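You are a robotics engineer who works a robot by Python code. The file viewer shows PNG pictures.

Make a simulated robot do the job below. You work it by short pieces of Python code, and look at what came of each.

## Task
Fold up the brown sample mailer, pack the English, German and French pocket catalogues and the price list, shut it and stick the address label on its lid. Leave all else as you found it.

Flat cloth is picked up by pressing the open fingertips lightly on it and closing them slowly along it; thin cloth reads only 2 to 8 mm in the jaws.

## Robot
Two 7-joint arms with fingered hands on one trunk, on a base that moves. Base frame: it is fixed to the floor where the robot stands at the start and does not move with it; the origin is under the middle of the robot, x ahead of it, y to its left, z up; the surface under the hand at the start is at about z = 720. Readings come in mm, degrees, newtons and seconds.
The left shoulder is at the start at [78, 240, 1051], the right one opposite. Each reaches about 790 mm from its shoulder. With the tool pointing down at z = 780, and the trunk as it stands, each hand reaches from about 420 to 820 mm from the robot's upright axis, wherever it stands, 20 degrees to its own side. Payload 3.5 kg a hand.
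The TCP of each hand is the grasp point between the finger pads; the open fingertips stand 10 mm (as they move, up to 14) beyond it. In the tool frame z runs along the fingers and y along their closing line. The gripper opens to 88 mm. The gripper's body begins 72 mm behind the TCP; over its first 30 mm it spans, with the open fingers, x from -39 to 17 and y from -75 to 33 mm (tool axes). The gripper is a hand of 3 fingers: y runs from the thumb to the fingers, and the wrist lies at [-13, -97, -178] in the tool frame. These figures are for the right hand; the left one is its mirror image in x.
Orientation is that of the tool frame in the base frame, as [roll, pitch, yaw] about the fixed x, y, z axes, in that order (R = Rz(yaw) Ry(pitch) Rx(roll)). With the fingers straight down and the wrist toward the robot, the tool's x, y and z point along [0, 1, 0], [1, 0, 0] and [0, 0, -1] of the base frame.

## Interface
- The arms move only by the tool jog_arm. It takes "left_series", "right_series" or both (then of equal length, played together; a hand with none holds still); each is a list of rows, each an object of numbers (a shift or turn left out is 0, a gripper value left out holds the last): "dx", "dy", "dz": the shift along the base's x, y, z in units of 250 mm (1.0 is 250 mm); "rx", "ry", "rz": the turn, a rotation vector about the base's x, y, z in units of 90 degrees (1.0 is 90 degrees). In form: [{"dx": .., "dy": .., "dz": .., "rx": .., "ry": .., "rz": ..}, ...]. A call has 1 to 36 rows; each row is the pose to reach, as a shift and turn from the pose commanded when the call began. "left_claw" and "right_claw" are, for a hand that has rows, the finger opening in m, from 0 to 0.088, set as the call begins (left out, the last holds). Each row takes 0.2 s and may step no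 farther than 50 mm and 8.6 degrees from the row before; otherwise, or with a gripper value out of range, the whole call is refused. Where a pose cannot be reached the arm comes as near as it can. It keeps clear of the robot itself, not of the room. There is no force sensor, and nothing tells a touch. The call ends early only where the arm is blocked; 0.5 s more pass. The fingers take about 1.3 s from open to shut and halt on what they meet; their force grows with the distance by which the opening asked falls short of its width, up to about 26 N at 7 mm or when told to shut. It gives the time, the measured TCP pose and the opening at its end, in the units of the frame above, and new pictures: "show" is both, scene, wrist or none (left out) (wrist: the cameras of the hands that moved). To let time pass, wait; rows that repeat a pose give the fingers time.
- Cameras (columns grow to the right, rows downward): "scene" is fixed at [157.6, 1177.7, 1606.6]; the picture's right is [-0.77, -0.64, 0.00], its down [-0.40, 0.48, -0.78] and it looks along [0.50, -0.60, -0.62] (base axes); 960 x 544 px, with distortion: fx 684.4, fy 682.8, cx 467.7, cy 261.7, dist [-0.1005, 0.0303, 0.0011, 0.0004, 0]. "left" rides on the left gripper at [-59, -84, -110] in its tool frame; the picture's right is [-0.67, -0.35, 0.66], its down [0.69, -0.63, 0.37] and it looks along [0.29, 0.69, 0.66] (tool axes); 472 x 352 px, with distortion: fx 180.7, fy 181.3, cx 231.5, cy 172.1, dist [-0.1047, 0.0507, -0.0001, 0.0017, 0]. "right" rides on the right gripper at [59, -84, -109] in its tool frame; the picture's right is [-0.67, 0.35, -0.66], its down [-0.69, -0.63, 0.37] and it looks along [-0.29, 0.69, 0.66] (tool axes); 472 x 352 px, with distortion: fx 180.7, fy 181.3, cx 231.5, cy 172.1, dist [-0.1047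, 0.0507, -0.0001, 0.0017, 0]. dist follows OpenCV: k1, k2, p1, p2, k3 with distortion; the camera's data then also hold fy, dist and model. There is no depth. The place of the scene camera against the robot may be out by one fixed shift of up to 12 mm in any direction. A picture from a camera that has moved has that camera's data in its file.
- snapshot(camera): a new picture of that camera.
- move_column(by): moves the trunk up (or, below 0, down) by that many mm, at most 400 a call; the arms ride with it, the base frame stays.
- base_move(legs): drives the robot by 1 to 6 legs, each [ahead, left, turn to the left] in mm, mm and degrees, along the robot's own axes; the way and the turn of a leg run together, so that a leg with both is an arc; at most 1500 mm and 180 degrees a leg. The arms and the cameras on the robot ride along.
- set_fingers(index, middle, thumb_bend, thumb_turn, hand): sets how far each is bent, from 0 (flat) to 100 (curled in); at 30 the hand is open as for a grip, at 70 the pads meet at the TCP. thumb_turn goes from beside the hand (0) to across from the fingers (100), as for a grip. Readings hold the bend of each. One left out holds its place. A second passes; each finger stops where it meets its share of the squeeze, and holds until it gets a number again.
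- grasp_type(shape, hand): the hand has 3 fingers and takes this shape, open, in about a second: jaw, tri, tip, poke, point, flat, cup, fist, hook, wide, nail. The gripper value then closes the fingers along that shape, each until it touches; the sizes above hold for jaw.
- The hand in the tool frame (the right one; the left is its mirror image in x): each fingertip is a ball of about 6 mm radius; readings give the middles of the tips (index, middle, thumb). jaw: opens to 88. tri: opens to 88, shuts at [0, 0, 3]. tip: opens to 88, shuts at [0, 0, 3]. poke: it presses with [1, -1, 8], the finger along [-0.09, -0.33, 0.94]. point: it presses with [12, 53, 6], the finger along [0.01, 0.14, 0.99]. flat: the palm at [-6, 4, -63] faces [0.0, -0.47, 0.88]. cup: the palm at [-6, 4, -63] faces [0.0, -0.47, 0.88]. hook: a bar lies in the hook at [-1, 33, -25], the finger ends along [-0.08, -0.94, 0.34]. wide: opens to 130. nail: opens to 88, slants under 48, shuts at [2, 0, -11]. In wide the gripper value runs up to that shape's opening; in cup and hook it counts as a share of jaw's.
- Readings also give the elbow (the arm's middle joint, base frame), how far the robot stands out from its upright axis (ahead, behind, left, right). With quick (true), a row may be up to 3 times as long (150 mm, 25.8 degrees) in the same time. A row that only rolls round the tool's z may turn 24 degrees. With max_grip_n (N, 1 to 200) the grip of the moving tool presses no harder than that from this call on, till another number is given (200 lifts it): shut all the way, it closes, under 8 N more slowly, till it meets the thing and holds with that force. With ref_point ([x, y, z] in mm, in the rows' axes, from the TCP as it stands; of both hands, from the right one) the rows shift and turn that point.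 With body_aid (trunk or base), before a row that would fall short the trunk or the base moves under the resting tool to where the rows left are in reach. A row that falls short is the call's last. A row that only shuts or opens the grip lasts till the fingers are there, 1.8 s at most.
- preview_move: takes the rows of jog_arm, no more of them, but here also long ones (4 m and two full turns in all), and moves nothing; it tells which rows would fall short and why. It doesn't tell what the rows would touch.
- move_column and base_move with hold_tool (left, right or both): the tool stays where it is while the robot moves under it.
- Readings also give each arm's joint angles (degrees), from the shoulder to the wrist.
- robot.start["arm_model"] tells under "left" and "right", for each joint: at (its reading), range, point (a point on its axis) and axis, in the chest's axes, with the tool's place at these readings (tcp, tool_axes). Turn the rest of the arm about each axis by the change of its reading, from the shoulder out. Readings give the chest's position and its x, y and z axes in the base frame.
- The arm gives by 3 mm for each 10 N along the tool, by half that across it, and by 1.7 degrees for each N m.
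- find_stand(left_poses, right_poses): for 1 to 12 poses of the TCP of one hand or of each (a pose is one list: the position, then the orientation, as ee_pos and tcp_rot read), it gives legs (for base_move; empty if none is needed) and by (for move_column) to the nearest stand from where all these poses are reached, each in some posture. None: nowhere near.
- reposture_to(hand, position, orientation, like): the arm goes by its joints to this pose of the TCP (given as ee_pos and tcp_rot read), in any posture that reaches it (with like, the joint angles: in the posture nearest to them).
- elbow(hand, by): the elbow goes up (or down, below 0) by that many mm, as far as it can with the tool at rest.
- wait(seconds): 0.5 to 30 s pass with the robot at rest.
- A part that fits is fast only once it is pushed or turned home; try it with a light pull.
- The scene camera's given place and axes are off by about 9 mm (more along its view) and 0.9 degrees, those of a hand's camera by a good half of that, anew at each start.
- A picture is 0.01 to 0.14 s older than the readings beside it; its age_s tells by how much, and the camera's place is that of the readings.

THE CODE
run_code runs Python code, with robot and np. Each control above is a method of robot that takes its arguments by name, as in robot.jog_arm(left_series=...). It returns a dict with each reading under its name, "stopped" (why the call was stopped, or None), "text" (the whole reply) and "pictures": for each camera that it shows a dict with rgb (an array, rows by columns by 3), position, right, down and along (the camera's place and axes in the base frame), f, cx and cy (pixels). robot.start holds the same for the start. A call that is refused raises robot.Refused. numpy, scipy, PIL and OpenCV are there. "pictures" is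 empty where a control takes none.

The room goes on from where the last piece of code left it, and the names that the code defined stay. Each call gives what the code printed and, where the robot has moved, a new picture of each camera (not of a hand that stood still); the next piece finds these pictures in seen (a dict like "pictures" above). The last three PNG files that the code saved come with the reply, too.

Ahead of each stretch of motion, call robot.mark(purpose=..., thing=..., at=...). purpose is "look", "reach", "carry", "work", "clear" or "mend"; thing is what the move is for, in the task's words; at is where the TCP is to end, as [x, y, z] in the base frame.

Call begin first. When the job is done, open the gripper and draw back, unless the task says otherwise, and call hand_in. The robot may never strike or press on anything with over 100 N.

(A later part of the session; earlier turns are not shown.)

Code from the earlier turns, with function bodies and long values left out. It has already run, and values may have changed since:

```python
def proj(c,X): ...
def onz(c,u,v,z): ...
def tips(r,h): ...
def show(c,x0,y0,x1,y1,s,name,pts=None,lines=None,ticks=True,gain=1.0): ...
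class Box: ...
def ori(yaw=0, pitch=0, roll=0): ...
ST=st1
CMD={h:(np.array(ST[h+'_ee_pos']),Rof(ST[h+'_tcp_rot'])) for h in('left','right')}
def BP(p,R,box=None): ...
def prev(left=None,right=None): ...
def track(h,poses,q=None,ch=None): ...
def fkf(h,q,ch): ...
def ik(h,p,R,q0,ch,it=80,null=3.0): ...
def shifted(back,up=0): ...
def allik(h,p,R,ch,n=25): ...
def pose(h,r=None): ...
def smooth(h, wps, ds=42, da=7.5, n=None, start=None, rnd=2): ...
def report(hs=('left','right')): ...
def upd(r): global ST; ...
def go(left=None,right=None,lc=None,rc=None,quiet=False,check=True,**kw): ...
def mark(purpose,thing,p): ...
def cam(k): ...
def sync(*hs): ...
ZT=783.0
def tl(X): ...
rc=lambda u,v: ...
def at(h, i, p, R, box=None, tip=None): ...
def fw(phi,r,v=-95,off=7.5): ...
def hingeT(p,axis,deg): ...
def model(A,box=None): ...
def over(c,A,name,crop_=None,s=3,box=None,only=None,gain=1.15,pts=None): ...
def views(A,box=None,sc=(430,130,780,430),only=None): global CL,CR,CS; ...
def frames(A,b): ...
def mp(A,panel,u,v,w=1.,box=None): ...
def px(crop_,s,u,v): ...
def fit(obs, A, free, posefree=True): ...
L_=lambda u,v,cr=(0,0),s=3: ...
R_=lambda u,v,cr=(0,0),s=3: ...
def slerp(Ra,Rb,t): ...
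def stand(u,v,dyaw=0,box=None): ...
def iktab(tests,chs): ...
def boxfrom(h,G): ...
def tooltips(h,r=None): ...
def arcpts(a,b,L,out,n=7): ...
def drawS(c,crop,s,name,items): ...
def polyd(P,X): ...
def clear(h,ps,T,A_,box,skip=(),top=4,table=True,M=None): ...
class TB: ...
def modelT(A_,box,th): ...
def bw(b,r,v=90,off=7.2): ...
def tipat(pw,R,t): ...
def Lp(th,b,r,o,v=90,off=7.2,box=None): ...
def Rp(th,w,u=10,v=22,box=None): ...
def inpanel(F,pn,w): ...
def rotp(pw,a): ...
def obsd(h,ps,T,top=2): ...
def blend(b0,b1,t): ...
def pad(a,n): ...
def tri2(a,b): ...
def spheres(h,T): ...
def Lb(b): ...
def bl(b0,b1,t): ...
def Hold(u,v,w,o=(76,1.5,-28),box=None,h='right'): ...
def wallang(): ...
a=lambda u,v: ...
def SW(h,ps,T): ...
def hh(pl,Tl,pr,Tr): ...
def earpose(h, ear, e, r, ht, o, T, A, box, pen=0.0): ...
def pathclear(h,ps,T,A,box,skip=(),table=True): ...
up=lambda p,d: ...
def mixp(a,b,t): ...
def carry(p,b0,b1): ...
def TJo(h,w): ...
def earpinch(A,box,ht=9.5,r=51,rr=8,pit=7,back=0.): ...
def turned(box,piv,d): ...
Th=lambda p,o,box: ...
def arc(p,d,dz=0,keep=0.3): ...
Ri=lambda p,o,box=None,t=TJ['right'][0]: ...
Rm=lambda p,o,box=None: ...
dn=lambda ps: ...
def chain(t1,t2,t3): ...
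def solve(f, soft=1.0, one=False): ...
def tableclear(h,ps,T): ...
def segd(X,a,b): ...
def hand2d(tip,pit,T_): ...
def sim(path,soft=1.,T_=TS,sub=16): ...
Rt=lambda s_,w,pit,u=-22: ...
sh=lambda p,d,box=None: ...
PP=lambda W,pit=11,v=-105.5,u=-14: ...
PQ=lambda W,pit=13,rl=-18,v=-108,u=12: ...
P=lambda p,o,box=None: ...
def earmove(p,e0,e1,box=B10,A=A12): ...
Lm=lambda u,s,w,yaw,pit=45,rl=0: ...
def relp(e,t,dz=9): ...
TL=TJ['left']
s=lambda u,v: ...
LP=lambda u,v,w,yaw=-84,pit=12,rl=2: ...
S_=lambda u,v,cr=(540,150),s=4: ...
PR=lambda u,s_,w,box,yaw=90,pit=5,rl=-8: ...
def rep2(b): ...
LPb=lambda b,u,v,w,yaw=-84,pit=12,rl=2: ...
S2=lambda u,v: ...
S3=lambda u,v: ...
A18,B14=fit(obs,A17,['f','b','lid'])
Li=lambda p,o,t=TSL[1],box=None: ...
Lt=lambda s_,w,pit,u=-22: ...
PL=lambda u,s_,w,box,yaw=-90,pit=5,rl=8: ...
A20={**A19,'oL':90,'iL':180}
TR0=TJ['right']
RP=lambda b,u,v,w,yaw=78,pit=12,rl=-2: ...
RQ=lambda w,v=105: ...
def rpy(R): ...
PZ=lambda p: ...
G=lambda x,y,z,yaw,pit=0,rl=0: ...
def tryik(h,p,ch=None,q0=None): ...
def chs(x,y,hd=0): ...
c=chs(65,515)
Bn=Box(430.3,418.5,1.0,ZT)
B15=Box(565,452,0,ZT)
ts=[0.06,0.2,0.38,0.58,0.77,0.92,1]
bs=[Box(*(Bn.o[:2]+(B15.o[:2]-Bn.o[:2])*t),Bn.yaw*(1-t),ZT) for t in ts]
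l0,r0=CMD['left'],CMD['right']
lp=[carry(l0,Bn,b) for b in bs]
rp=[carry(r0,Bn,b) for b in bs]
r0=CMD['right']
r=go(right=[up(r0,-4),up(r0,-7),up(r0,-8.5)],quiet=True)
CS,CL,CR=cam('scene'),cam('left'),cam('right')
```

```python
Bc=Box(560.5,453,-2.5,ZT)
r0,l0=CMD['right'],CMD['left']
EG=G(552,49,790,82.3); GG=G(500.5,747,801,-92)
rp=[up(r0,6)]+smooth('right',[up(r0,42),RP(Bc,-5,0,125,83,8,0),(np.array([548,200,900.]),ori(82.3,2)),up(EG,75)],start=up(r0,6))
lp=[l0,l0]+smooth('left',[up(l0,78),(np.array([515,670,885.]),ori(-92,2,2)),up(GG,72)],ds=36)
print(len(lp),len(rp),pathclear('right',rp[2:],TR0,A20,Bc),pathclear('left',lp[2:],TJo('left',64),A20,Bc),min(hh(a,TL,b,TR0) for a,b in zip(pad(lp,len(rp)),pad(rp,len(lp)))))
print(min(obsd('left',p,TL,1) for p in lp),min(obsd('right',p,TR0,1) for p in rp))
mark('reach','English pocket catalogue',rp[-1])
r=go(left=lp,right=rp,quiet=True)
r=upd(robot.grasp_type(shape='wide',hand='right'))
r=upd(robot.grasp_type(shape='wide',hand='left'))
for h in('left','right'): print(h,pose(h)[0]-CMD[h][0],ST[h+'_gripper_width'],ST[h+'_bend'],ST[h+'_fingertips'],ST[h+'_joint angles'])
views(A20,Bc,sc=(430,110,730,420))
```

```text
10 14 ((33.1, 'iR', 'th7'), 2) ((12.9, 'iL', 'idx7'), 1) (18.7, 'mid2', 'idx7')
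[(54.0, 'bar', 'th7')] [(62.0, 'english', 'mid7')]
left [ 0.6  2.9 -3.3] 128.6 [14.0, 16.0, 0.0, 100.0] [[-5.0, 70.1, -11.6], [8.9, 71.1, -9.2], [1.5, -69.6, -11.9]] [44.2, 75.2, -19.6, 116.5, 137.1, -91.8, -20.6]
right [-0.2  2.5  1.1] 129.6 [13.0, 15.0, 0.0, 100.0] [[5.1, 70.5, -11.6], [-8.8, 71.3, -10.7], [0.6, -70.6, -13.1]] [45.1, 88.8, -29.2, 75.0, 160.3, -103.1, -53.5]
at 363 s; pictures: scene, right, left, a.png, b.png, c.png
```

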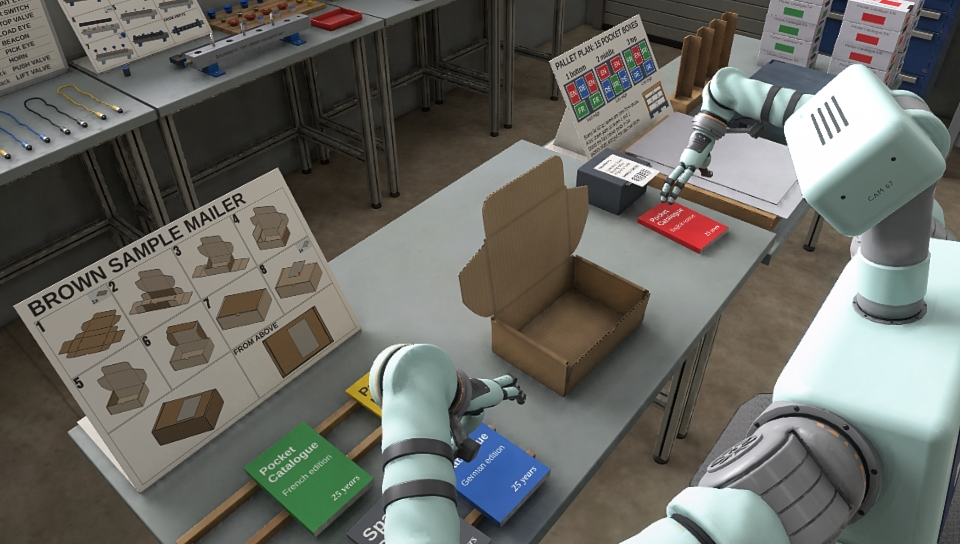

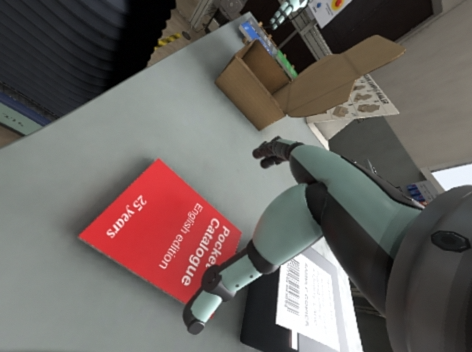

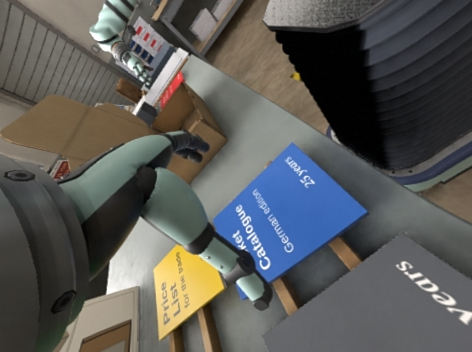

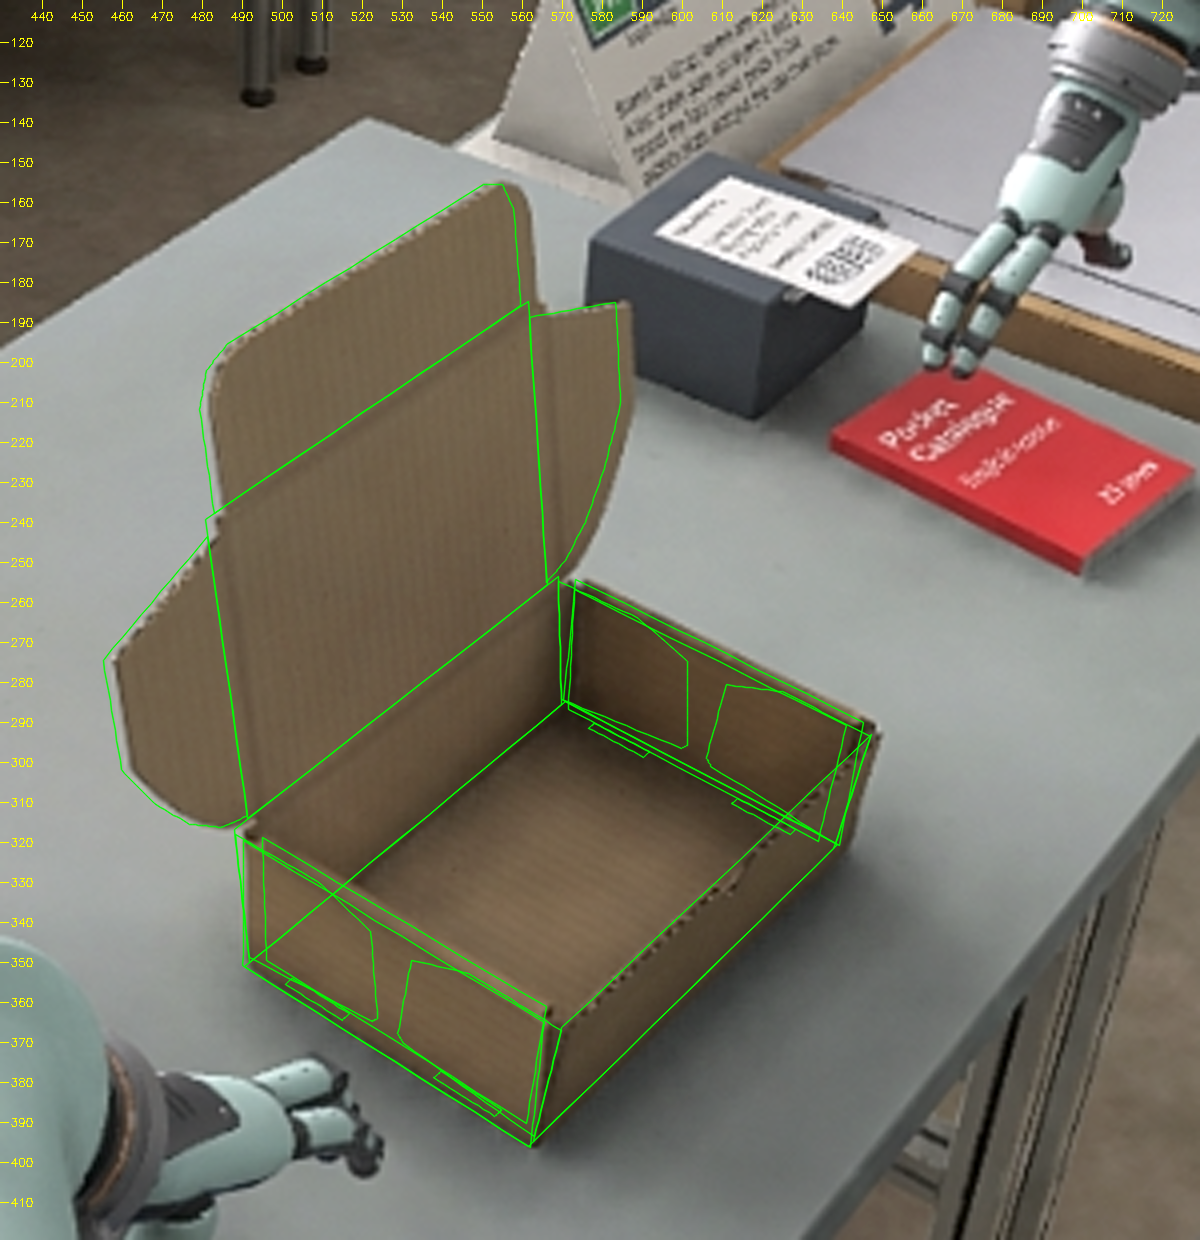

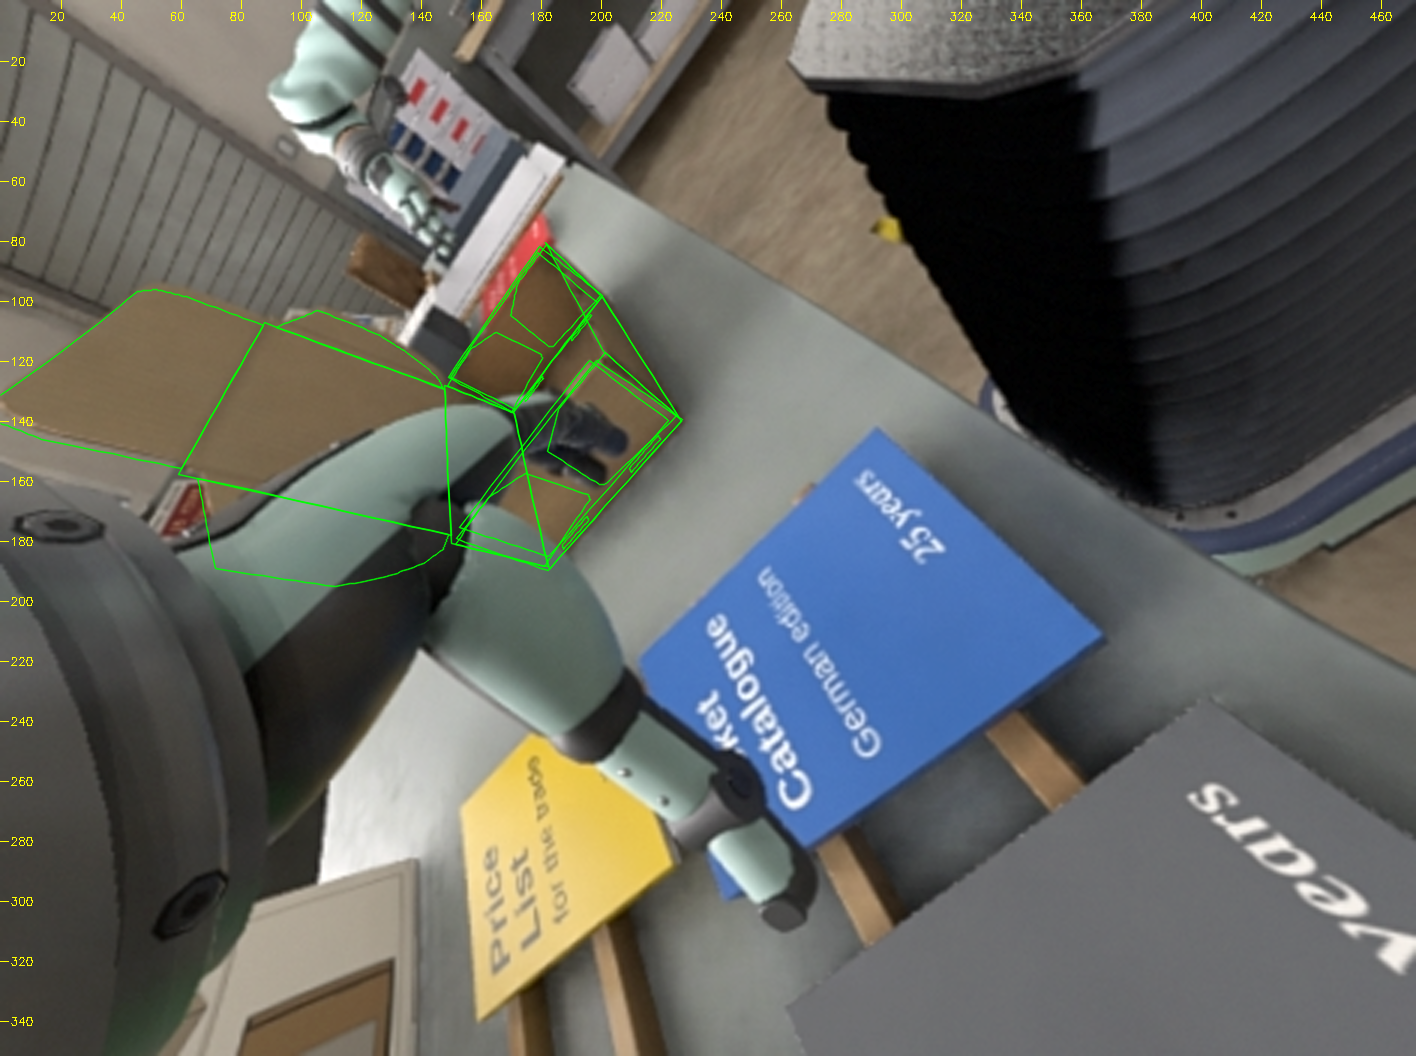

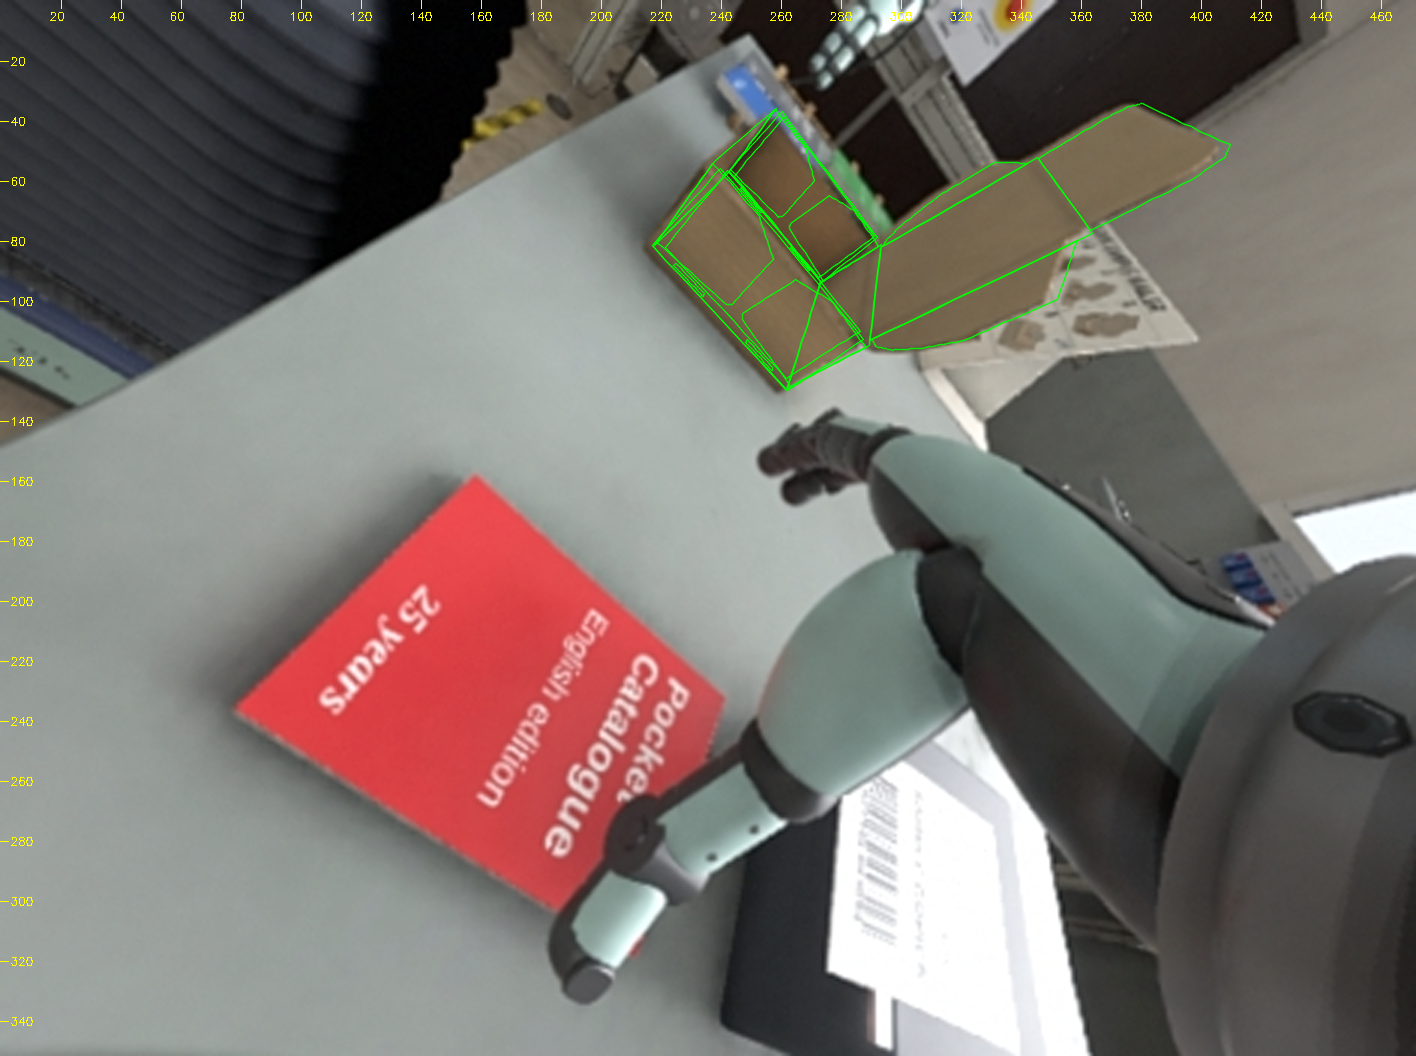

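```python
CRlab=CR; CLbk=CL
S4=lambda u,v:S_(u,v,(430,110),4)
obs=[(*S4(533,1147),'base',(-72,111)),(*S4(247,966),'base',(72,111)),(*S4(847,848),'base',(-72,-110)),(*S4(566,1027),'f',(-139.5,107)),(*S4(880,735),'f',(-139.5,-107)),(*S4(247,832),'b',(140.5,107)),(*S4(631,301),'lfR',(251,-159)),(*S4(113,657),'lfL',(251,159)),(*S4(510,185),'tuck',(338,-82)),
 (*R_(645,245),'base',(-72,-111)),(*R_(781,393),'base',(72,-111)),(*L_(683,421),'base',(-72,111)),(*L_(548,570),'base',(72,111))]
A21,B16=fit(obs,A20,['f','b','lid'])
def rect(c,pts,z,s=3,cr=(0,0)): return np.array([onz(c,*px(cr,s,*p),z) for p in pts])
for z in (793,795):
    E=rect(CR,[(476,475),(727,697),(636,955),(236,710)],z); print('eng',z,E[:,:2].round(1).tolist(),np.linalg.norm(E-np.roll(E,1,0),axis=1).round(1))
E2=rect(CS,[(1083,558),(829,433),(950,352),(1195,468)],794,4,(430,110)); print('eng scene',E2[:,:2].round(1).tolist())
for z in (806,808,810):
    Gm=rect(CL,[(1107,637),(725,898),(638,664),(877,427)],z); print('ger',z,Gm[:,:2].round(1).tolist(),np.linalg.norm(Gm-np.roll(Gm,1,0),axis=1).round(1))
for z in (799,801,803):
    Pm=rect(CL,[(679,860),(478,1021),(459,806)],z); print('price',z,Pm[:,:2].round(1).tolist(),np.linalg.norm(Pm-np.roll(Pm,1,0),axis=1).round(1))
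print('grey',rect(CL,[(1214,697),(786,1006)],808)[:,:2].round(1).tolist())
print('rails',rect(CL,[(987,732),(1020,712),(818,850),(848,828),(600,940),(625,925),(510,1000),(535,988)],795)[:,:2].round(1).tolist())
print(CL['position'],CR['position'])
show(CS,620,190,745,262,10,'a.png')
```

```text
shift [125.5  84.3  -3.1] pose [558.5 451.3 783. ] -3.1 {'f': np.float64(83.6), 'b': np.float64(85.4), 'lid': np.float64(-4.5)} res [0.4 1.2 0.7 0.2 0.6 1.  1.3 0.8 0.8 2.6 3.4 1.9 1.6]
eng 793 [[486.5, 104.4], [629.9, 86.6], [617.3, -15.1], [473.9, 2.5]] [102.6 144.5 102.4 144.5]
eng 795 [[486.4, 103.0], [628.3, 85.4], [615.8, -15.1], [473.9, 2.3]] [101.5 142.9 101.3 142.9]
eng scene [[485.5, 107.4], [631.5, 91.7], [618.1, -15.0], [473.5, 3.0]]
ger 806 [[428.4, 804.8], [577.6, 798.4], [575.3, 695.6], [425.3, 698.5]] [106.4 149.3 102.8 150. ]
ger 808 [[428.5, 805.2], [576.0, 798.9], [573.7, 697.3], [425.4, 700.1]] [105.2 147.6 101.7 148.3]
ger 810 [[428.7, 805.6], [574.5, 799.4], [572.2, 698.9], [425.6, 701.7]] [104.  145.9 100.5 146.6]
price 799 [[597.6, 775.8], [751.4, 775.9], [752.8, 668.1]] [188.9 153.8 107.8]
price 801 [[595.9, 776.5], [748.0, 776.6], [749.4, 670.0]] [186.9 152.1 106.6]
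price 803 [[594.1, 777.2], [744.6, 777.3], [745.9, 671.9]] [184.8 150.4 105.4]
grey [[423.4, 827.6], [569.2, 832.5]]
rails [[471.3, 802.9], [459.9, 804.1], [541.6, 801.0], [527.6, 801.0], [658.4, 780.5], [641.0, 781.8], [729.7, 776.6], [709.1, 779.4]]
[439.83311957 839.58004378 981.66252708] [479.87362216 -18.1030875  975.07515754]
at 363 s; pictures: a.png
```

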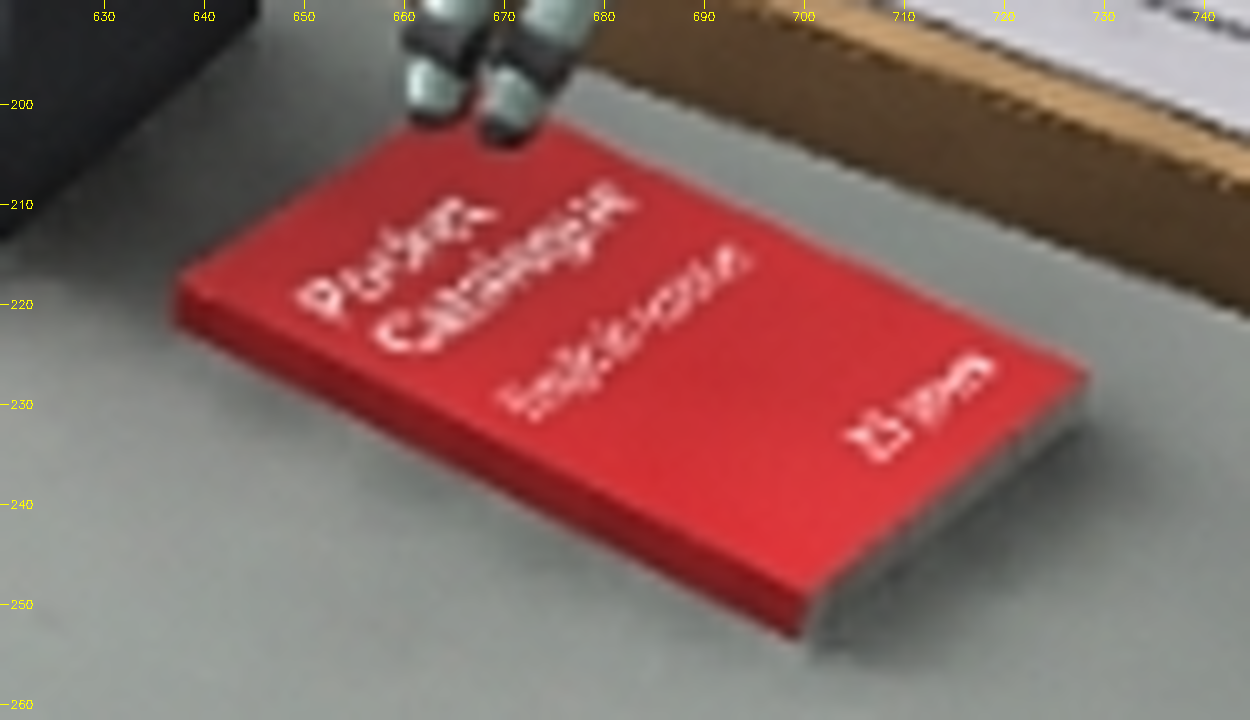

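```python
EG=G(553.3,44.3,782,82.9); GG=G(500.2,747.5,800,-92.1)
rp=smooth('right',[up(EG,30),EG],ds=26); lp=smooth('left',[up(GG,30),GG],ds=26)
mark('reach','English and German pocket catalogues',EG)
r=go(left=lp,right=rp,lc=120,rc=119,quiet=True)
def rw():
    for h in('left','right'): print(h,'err',(pose(h)[0]-CMD[h][0]).round(1),ST[h+'_gripper_width'],ST[h+'_bend'],ST[h+'_fingertips'],tips(ST,h).round(1).tolist())
rw()
CS,CL,CR=cam('scene'),cam('left'),cam('right')
show(CR,0,60,400,352,3.5,'a.png');show(CL,100,60,472,352,3.5,'b.png');show(CS,620,170,760,262,9,'c.png')
```

```text
left err [ 1.2  1.4 -1.4] 120.7 [18.0, 19.0, 0.0, 100.0] [[-5.0, 65.1, -8.6], [9.0, 65.6, -6.8], [0.8, -66.2, -8.5]] [[493.8, 684.0, 807.1], [507.8, 683.0, 805.3], [504.7, 815.0, 807.2]]
right err [1.4 2.9 3.9] 121.5 [19.0, 19.0, 0.0, 100.0] [[5.2, 65.3, -7.9], [-9.3, 65.5, -6.6], [-0.1, -64.6, -8.2]] [[557.9, 112.5, 794.6], [572.3, 110.9, 793.3], [546.6, -17.0, 793.3]]
at 365 s; pictures: scene, right, left, a.png, b.png, c.png
```

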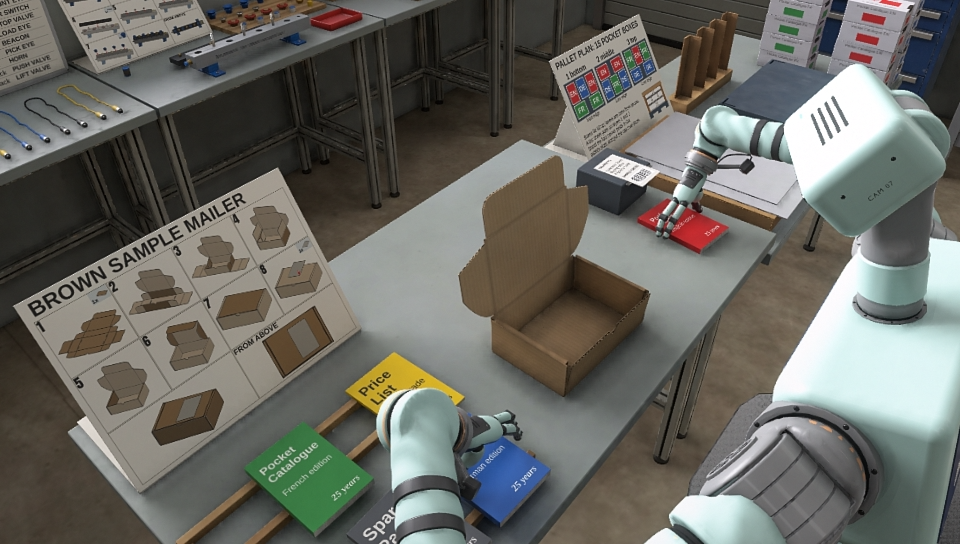

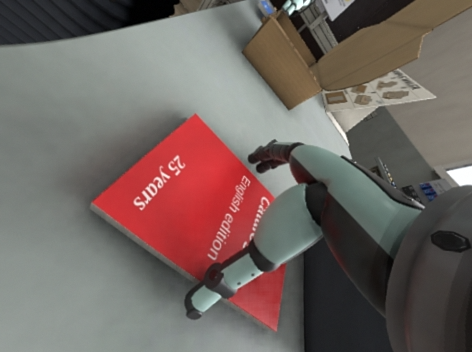

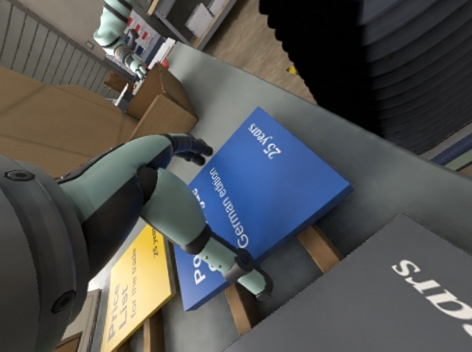

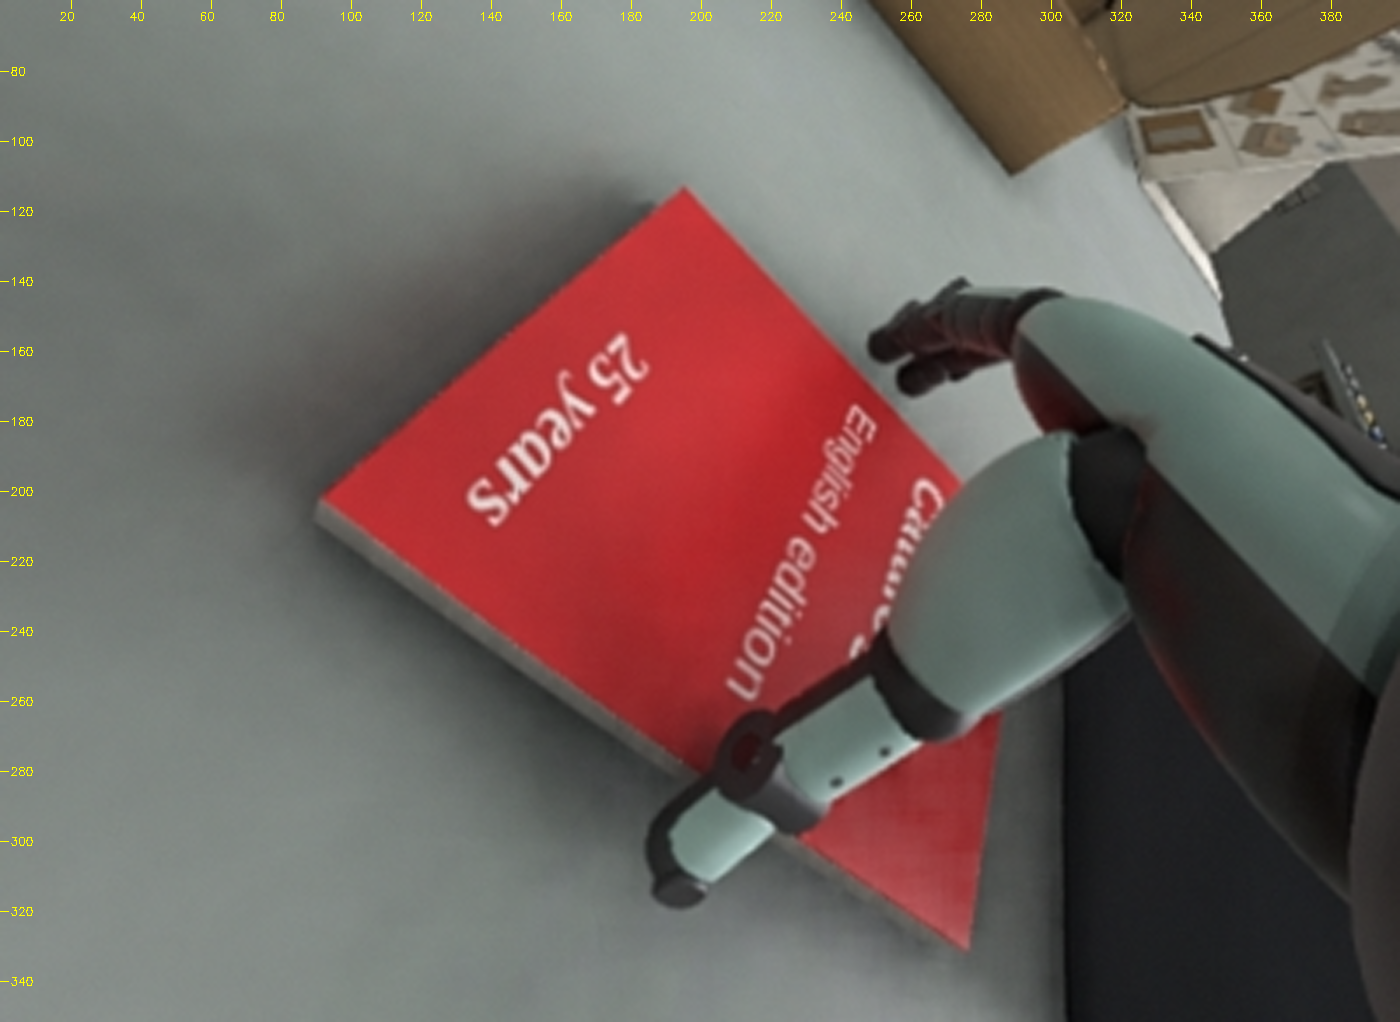

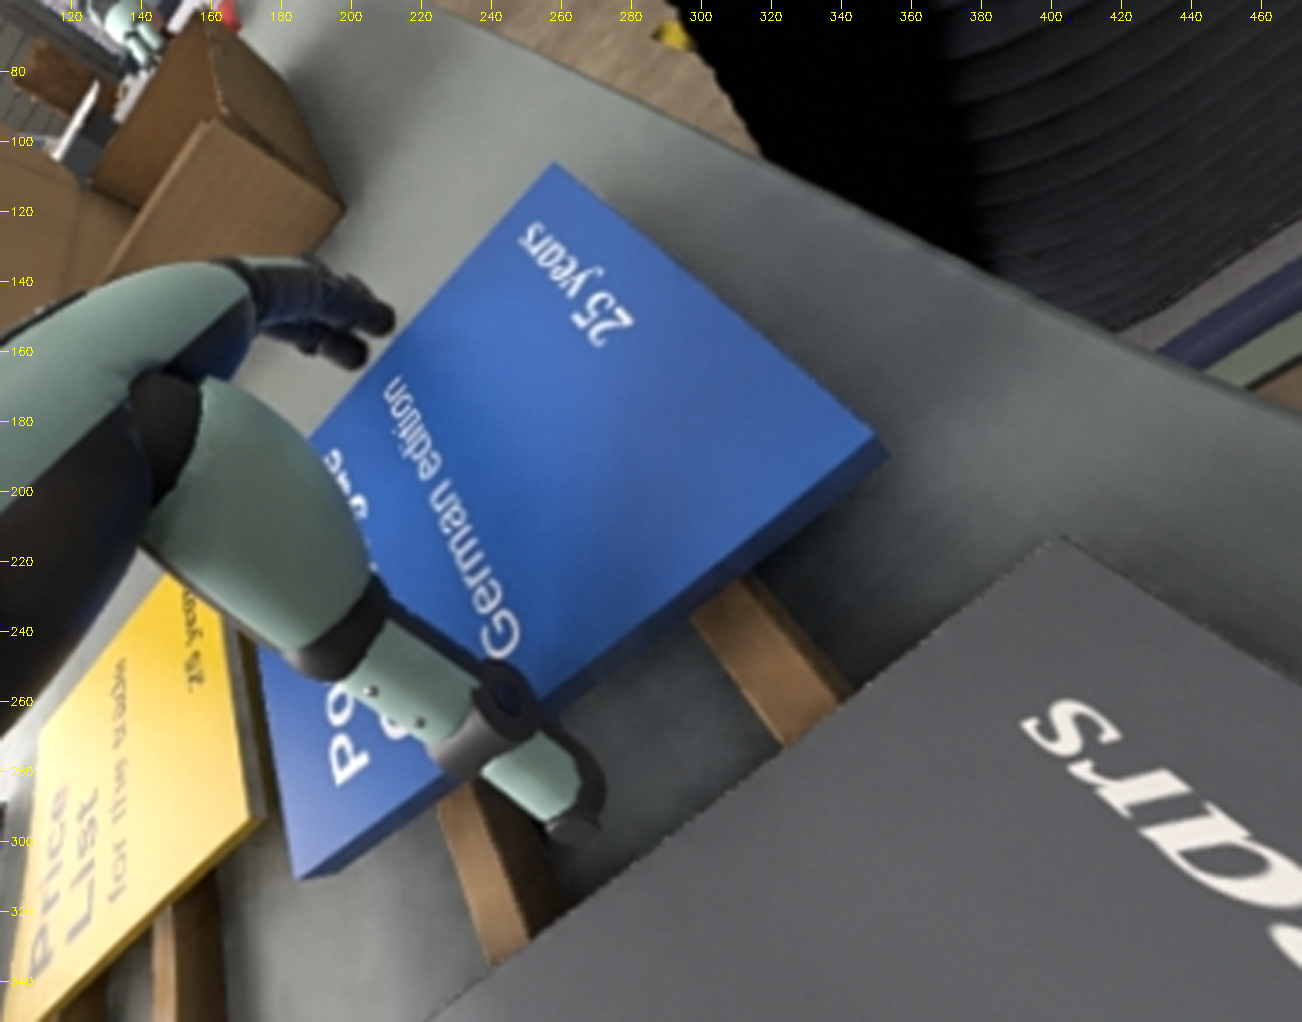

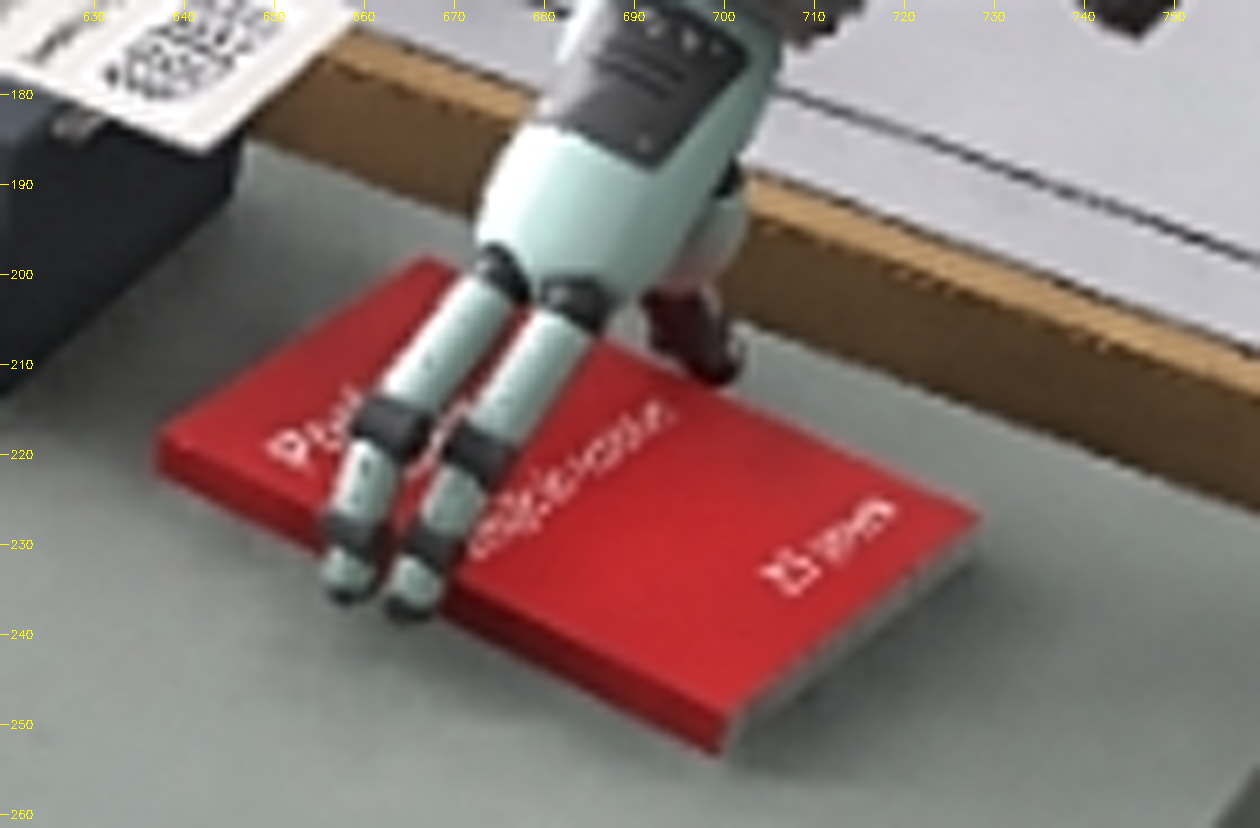

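```python
def plane(c,pts,cr,s,dims):
    out=None
    for z in np.arange(775,820,0.25):
        E=rect(c,pts,z,s,cr); d=np.linalg.norm(np.diff(E,axis=0),axis=1); e=np.sum((d-dims)**2)
        if out is None or e<out[0]: out=(e,z,d.round(1),E[:,:2].round(1).tolist())
    return out[1:]
print('eng',plane(CR,[(684,186),(321,497),(970,950)],(0,60),3.5,[105,148]))
print('ger',plane(CL,[(553,161),(876,430),(297,878)],(100,60),3.5,[105,148]))
print(tri2(CRlab,px((0,0),3,476,475),CR,px((0,60),3.5,684,186)),tri2(CRlab,px((0,0),3,236,710),CR,px((0,60),3.5,321,497)))
print(proj(CS,tips(ST,'right')).round(1),px((620,170),9,348,585),px((620,170),9,410,600),px((620,170),9,715,365))
```

```text
eng (np.float64(790.5), array([104.3, 148.8]), [[486.1, 106.3], [473.7, 2.8], [621.4, -15.0]])
ger (np.float64(807.5), array([104.1, 148.4]), [[425.4, 699.1], [428.1, 803.2], [576.4, 798.5]])
Traceback (most recent call last):
  File "code217", line 9, in <module>
    print(tri2(CRlab,px((0,0),3,476,475),CR,px((0,60),3.5,684,186)),tri2(CRlab,px((0,0),3,236,710),CR,px((0,60),3.5,321,497)))
          ~~~~^^^^^^^^^^^^^^^^^^^^^^^^^^^^^^^^^^^^^^^^^^^^^^^^^^^^^
TypeError: tri2() takes 2 positional arguments but 4 were given
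at 365 s; pictures: none, as the robot has not moved
```

```python
EG=G(553,43.5,777.5,82.9); GG=G(500.2,747.5,799,-92.1)
r=go(left=[GG],right=[EG],quiet=True)
r=go(left=[GG],right=[EG],lc=0,rc=0,max_grip_n=200,quiet=True)
rw()
mark('carry','English pocket catalogue',up(EG,30))
r=go(left=[up(GG,8),up(GG,22),up(GG,32)],right=[up(EG,8),up(EG,22),up(EG,36)],quiet=True)
rw()
CS,CL,CR=cam('scene'),cam('left'),cam('right')
show(CR,0,60,400,352,3.5,'a.png');show(CL,100,60,472,352,3.5,'b.png');show(CS,620,150,760,262,9,'c.png')
```

```text
left err [0.1 3.2 0.7] 100.8 [27.0, 27.0, 0.0, 99.0] [[-4.8, 55.0, -1.6], [9.4, 53.2, 0.4], [-0.9, -59.7, -2.6]] [[493.4, 695.9, 801.3], [507.7, 697.2, 799.4], [501.7, 810.4, 802.3]]
right err [-0.3  3.8  7. ] 107.3 [26.0, 24.0, 0.0, 100.0] [[4.7, 53.7, 0.5], [-8.7, 58.0, 0.5], [-0.2, -67.3, -10.5]] [[554.9, 101.2, 785.4], [568.7, 103.7, 785.5], [544.3, -19.7, 793.2]]
left err [1.9 2.6 0.1] 97.9 [27.0, 27.0, 8.0, 98.0] [[-4.8, 55.0, -1.6], [9.4, 53.2, 0.4], [-0.9, -58.0, -1.6]] [[495.3, 695.3, 832.6], [509.5, 696.6, 830.7], [503.3, 808.1, 832.8]]
right err [0.1 2.  4. ] 93.4 [37.0, 38.0, 5.0, 100.0] [[4.4, 39.3, 5.4], [-8.7, 41.3, 3.8], [-0.1, -58.1, -3.1]] [[553.8, 85.1, 812.5], [567.1, 85.4, 814.1], [545.7, -12.2, 820.0]]
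at 368 s; pictures: scene, right, left, a.png, b.png, c.png
```

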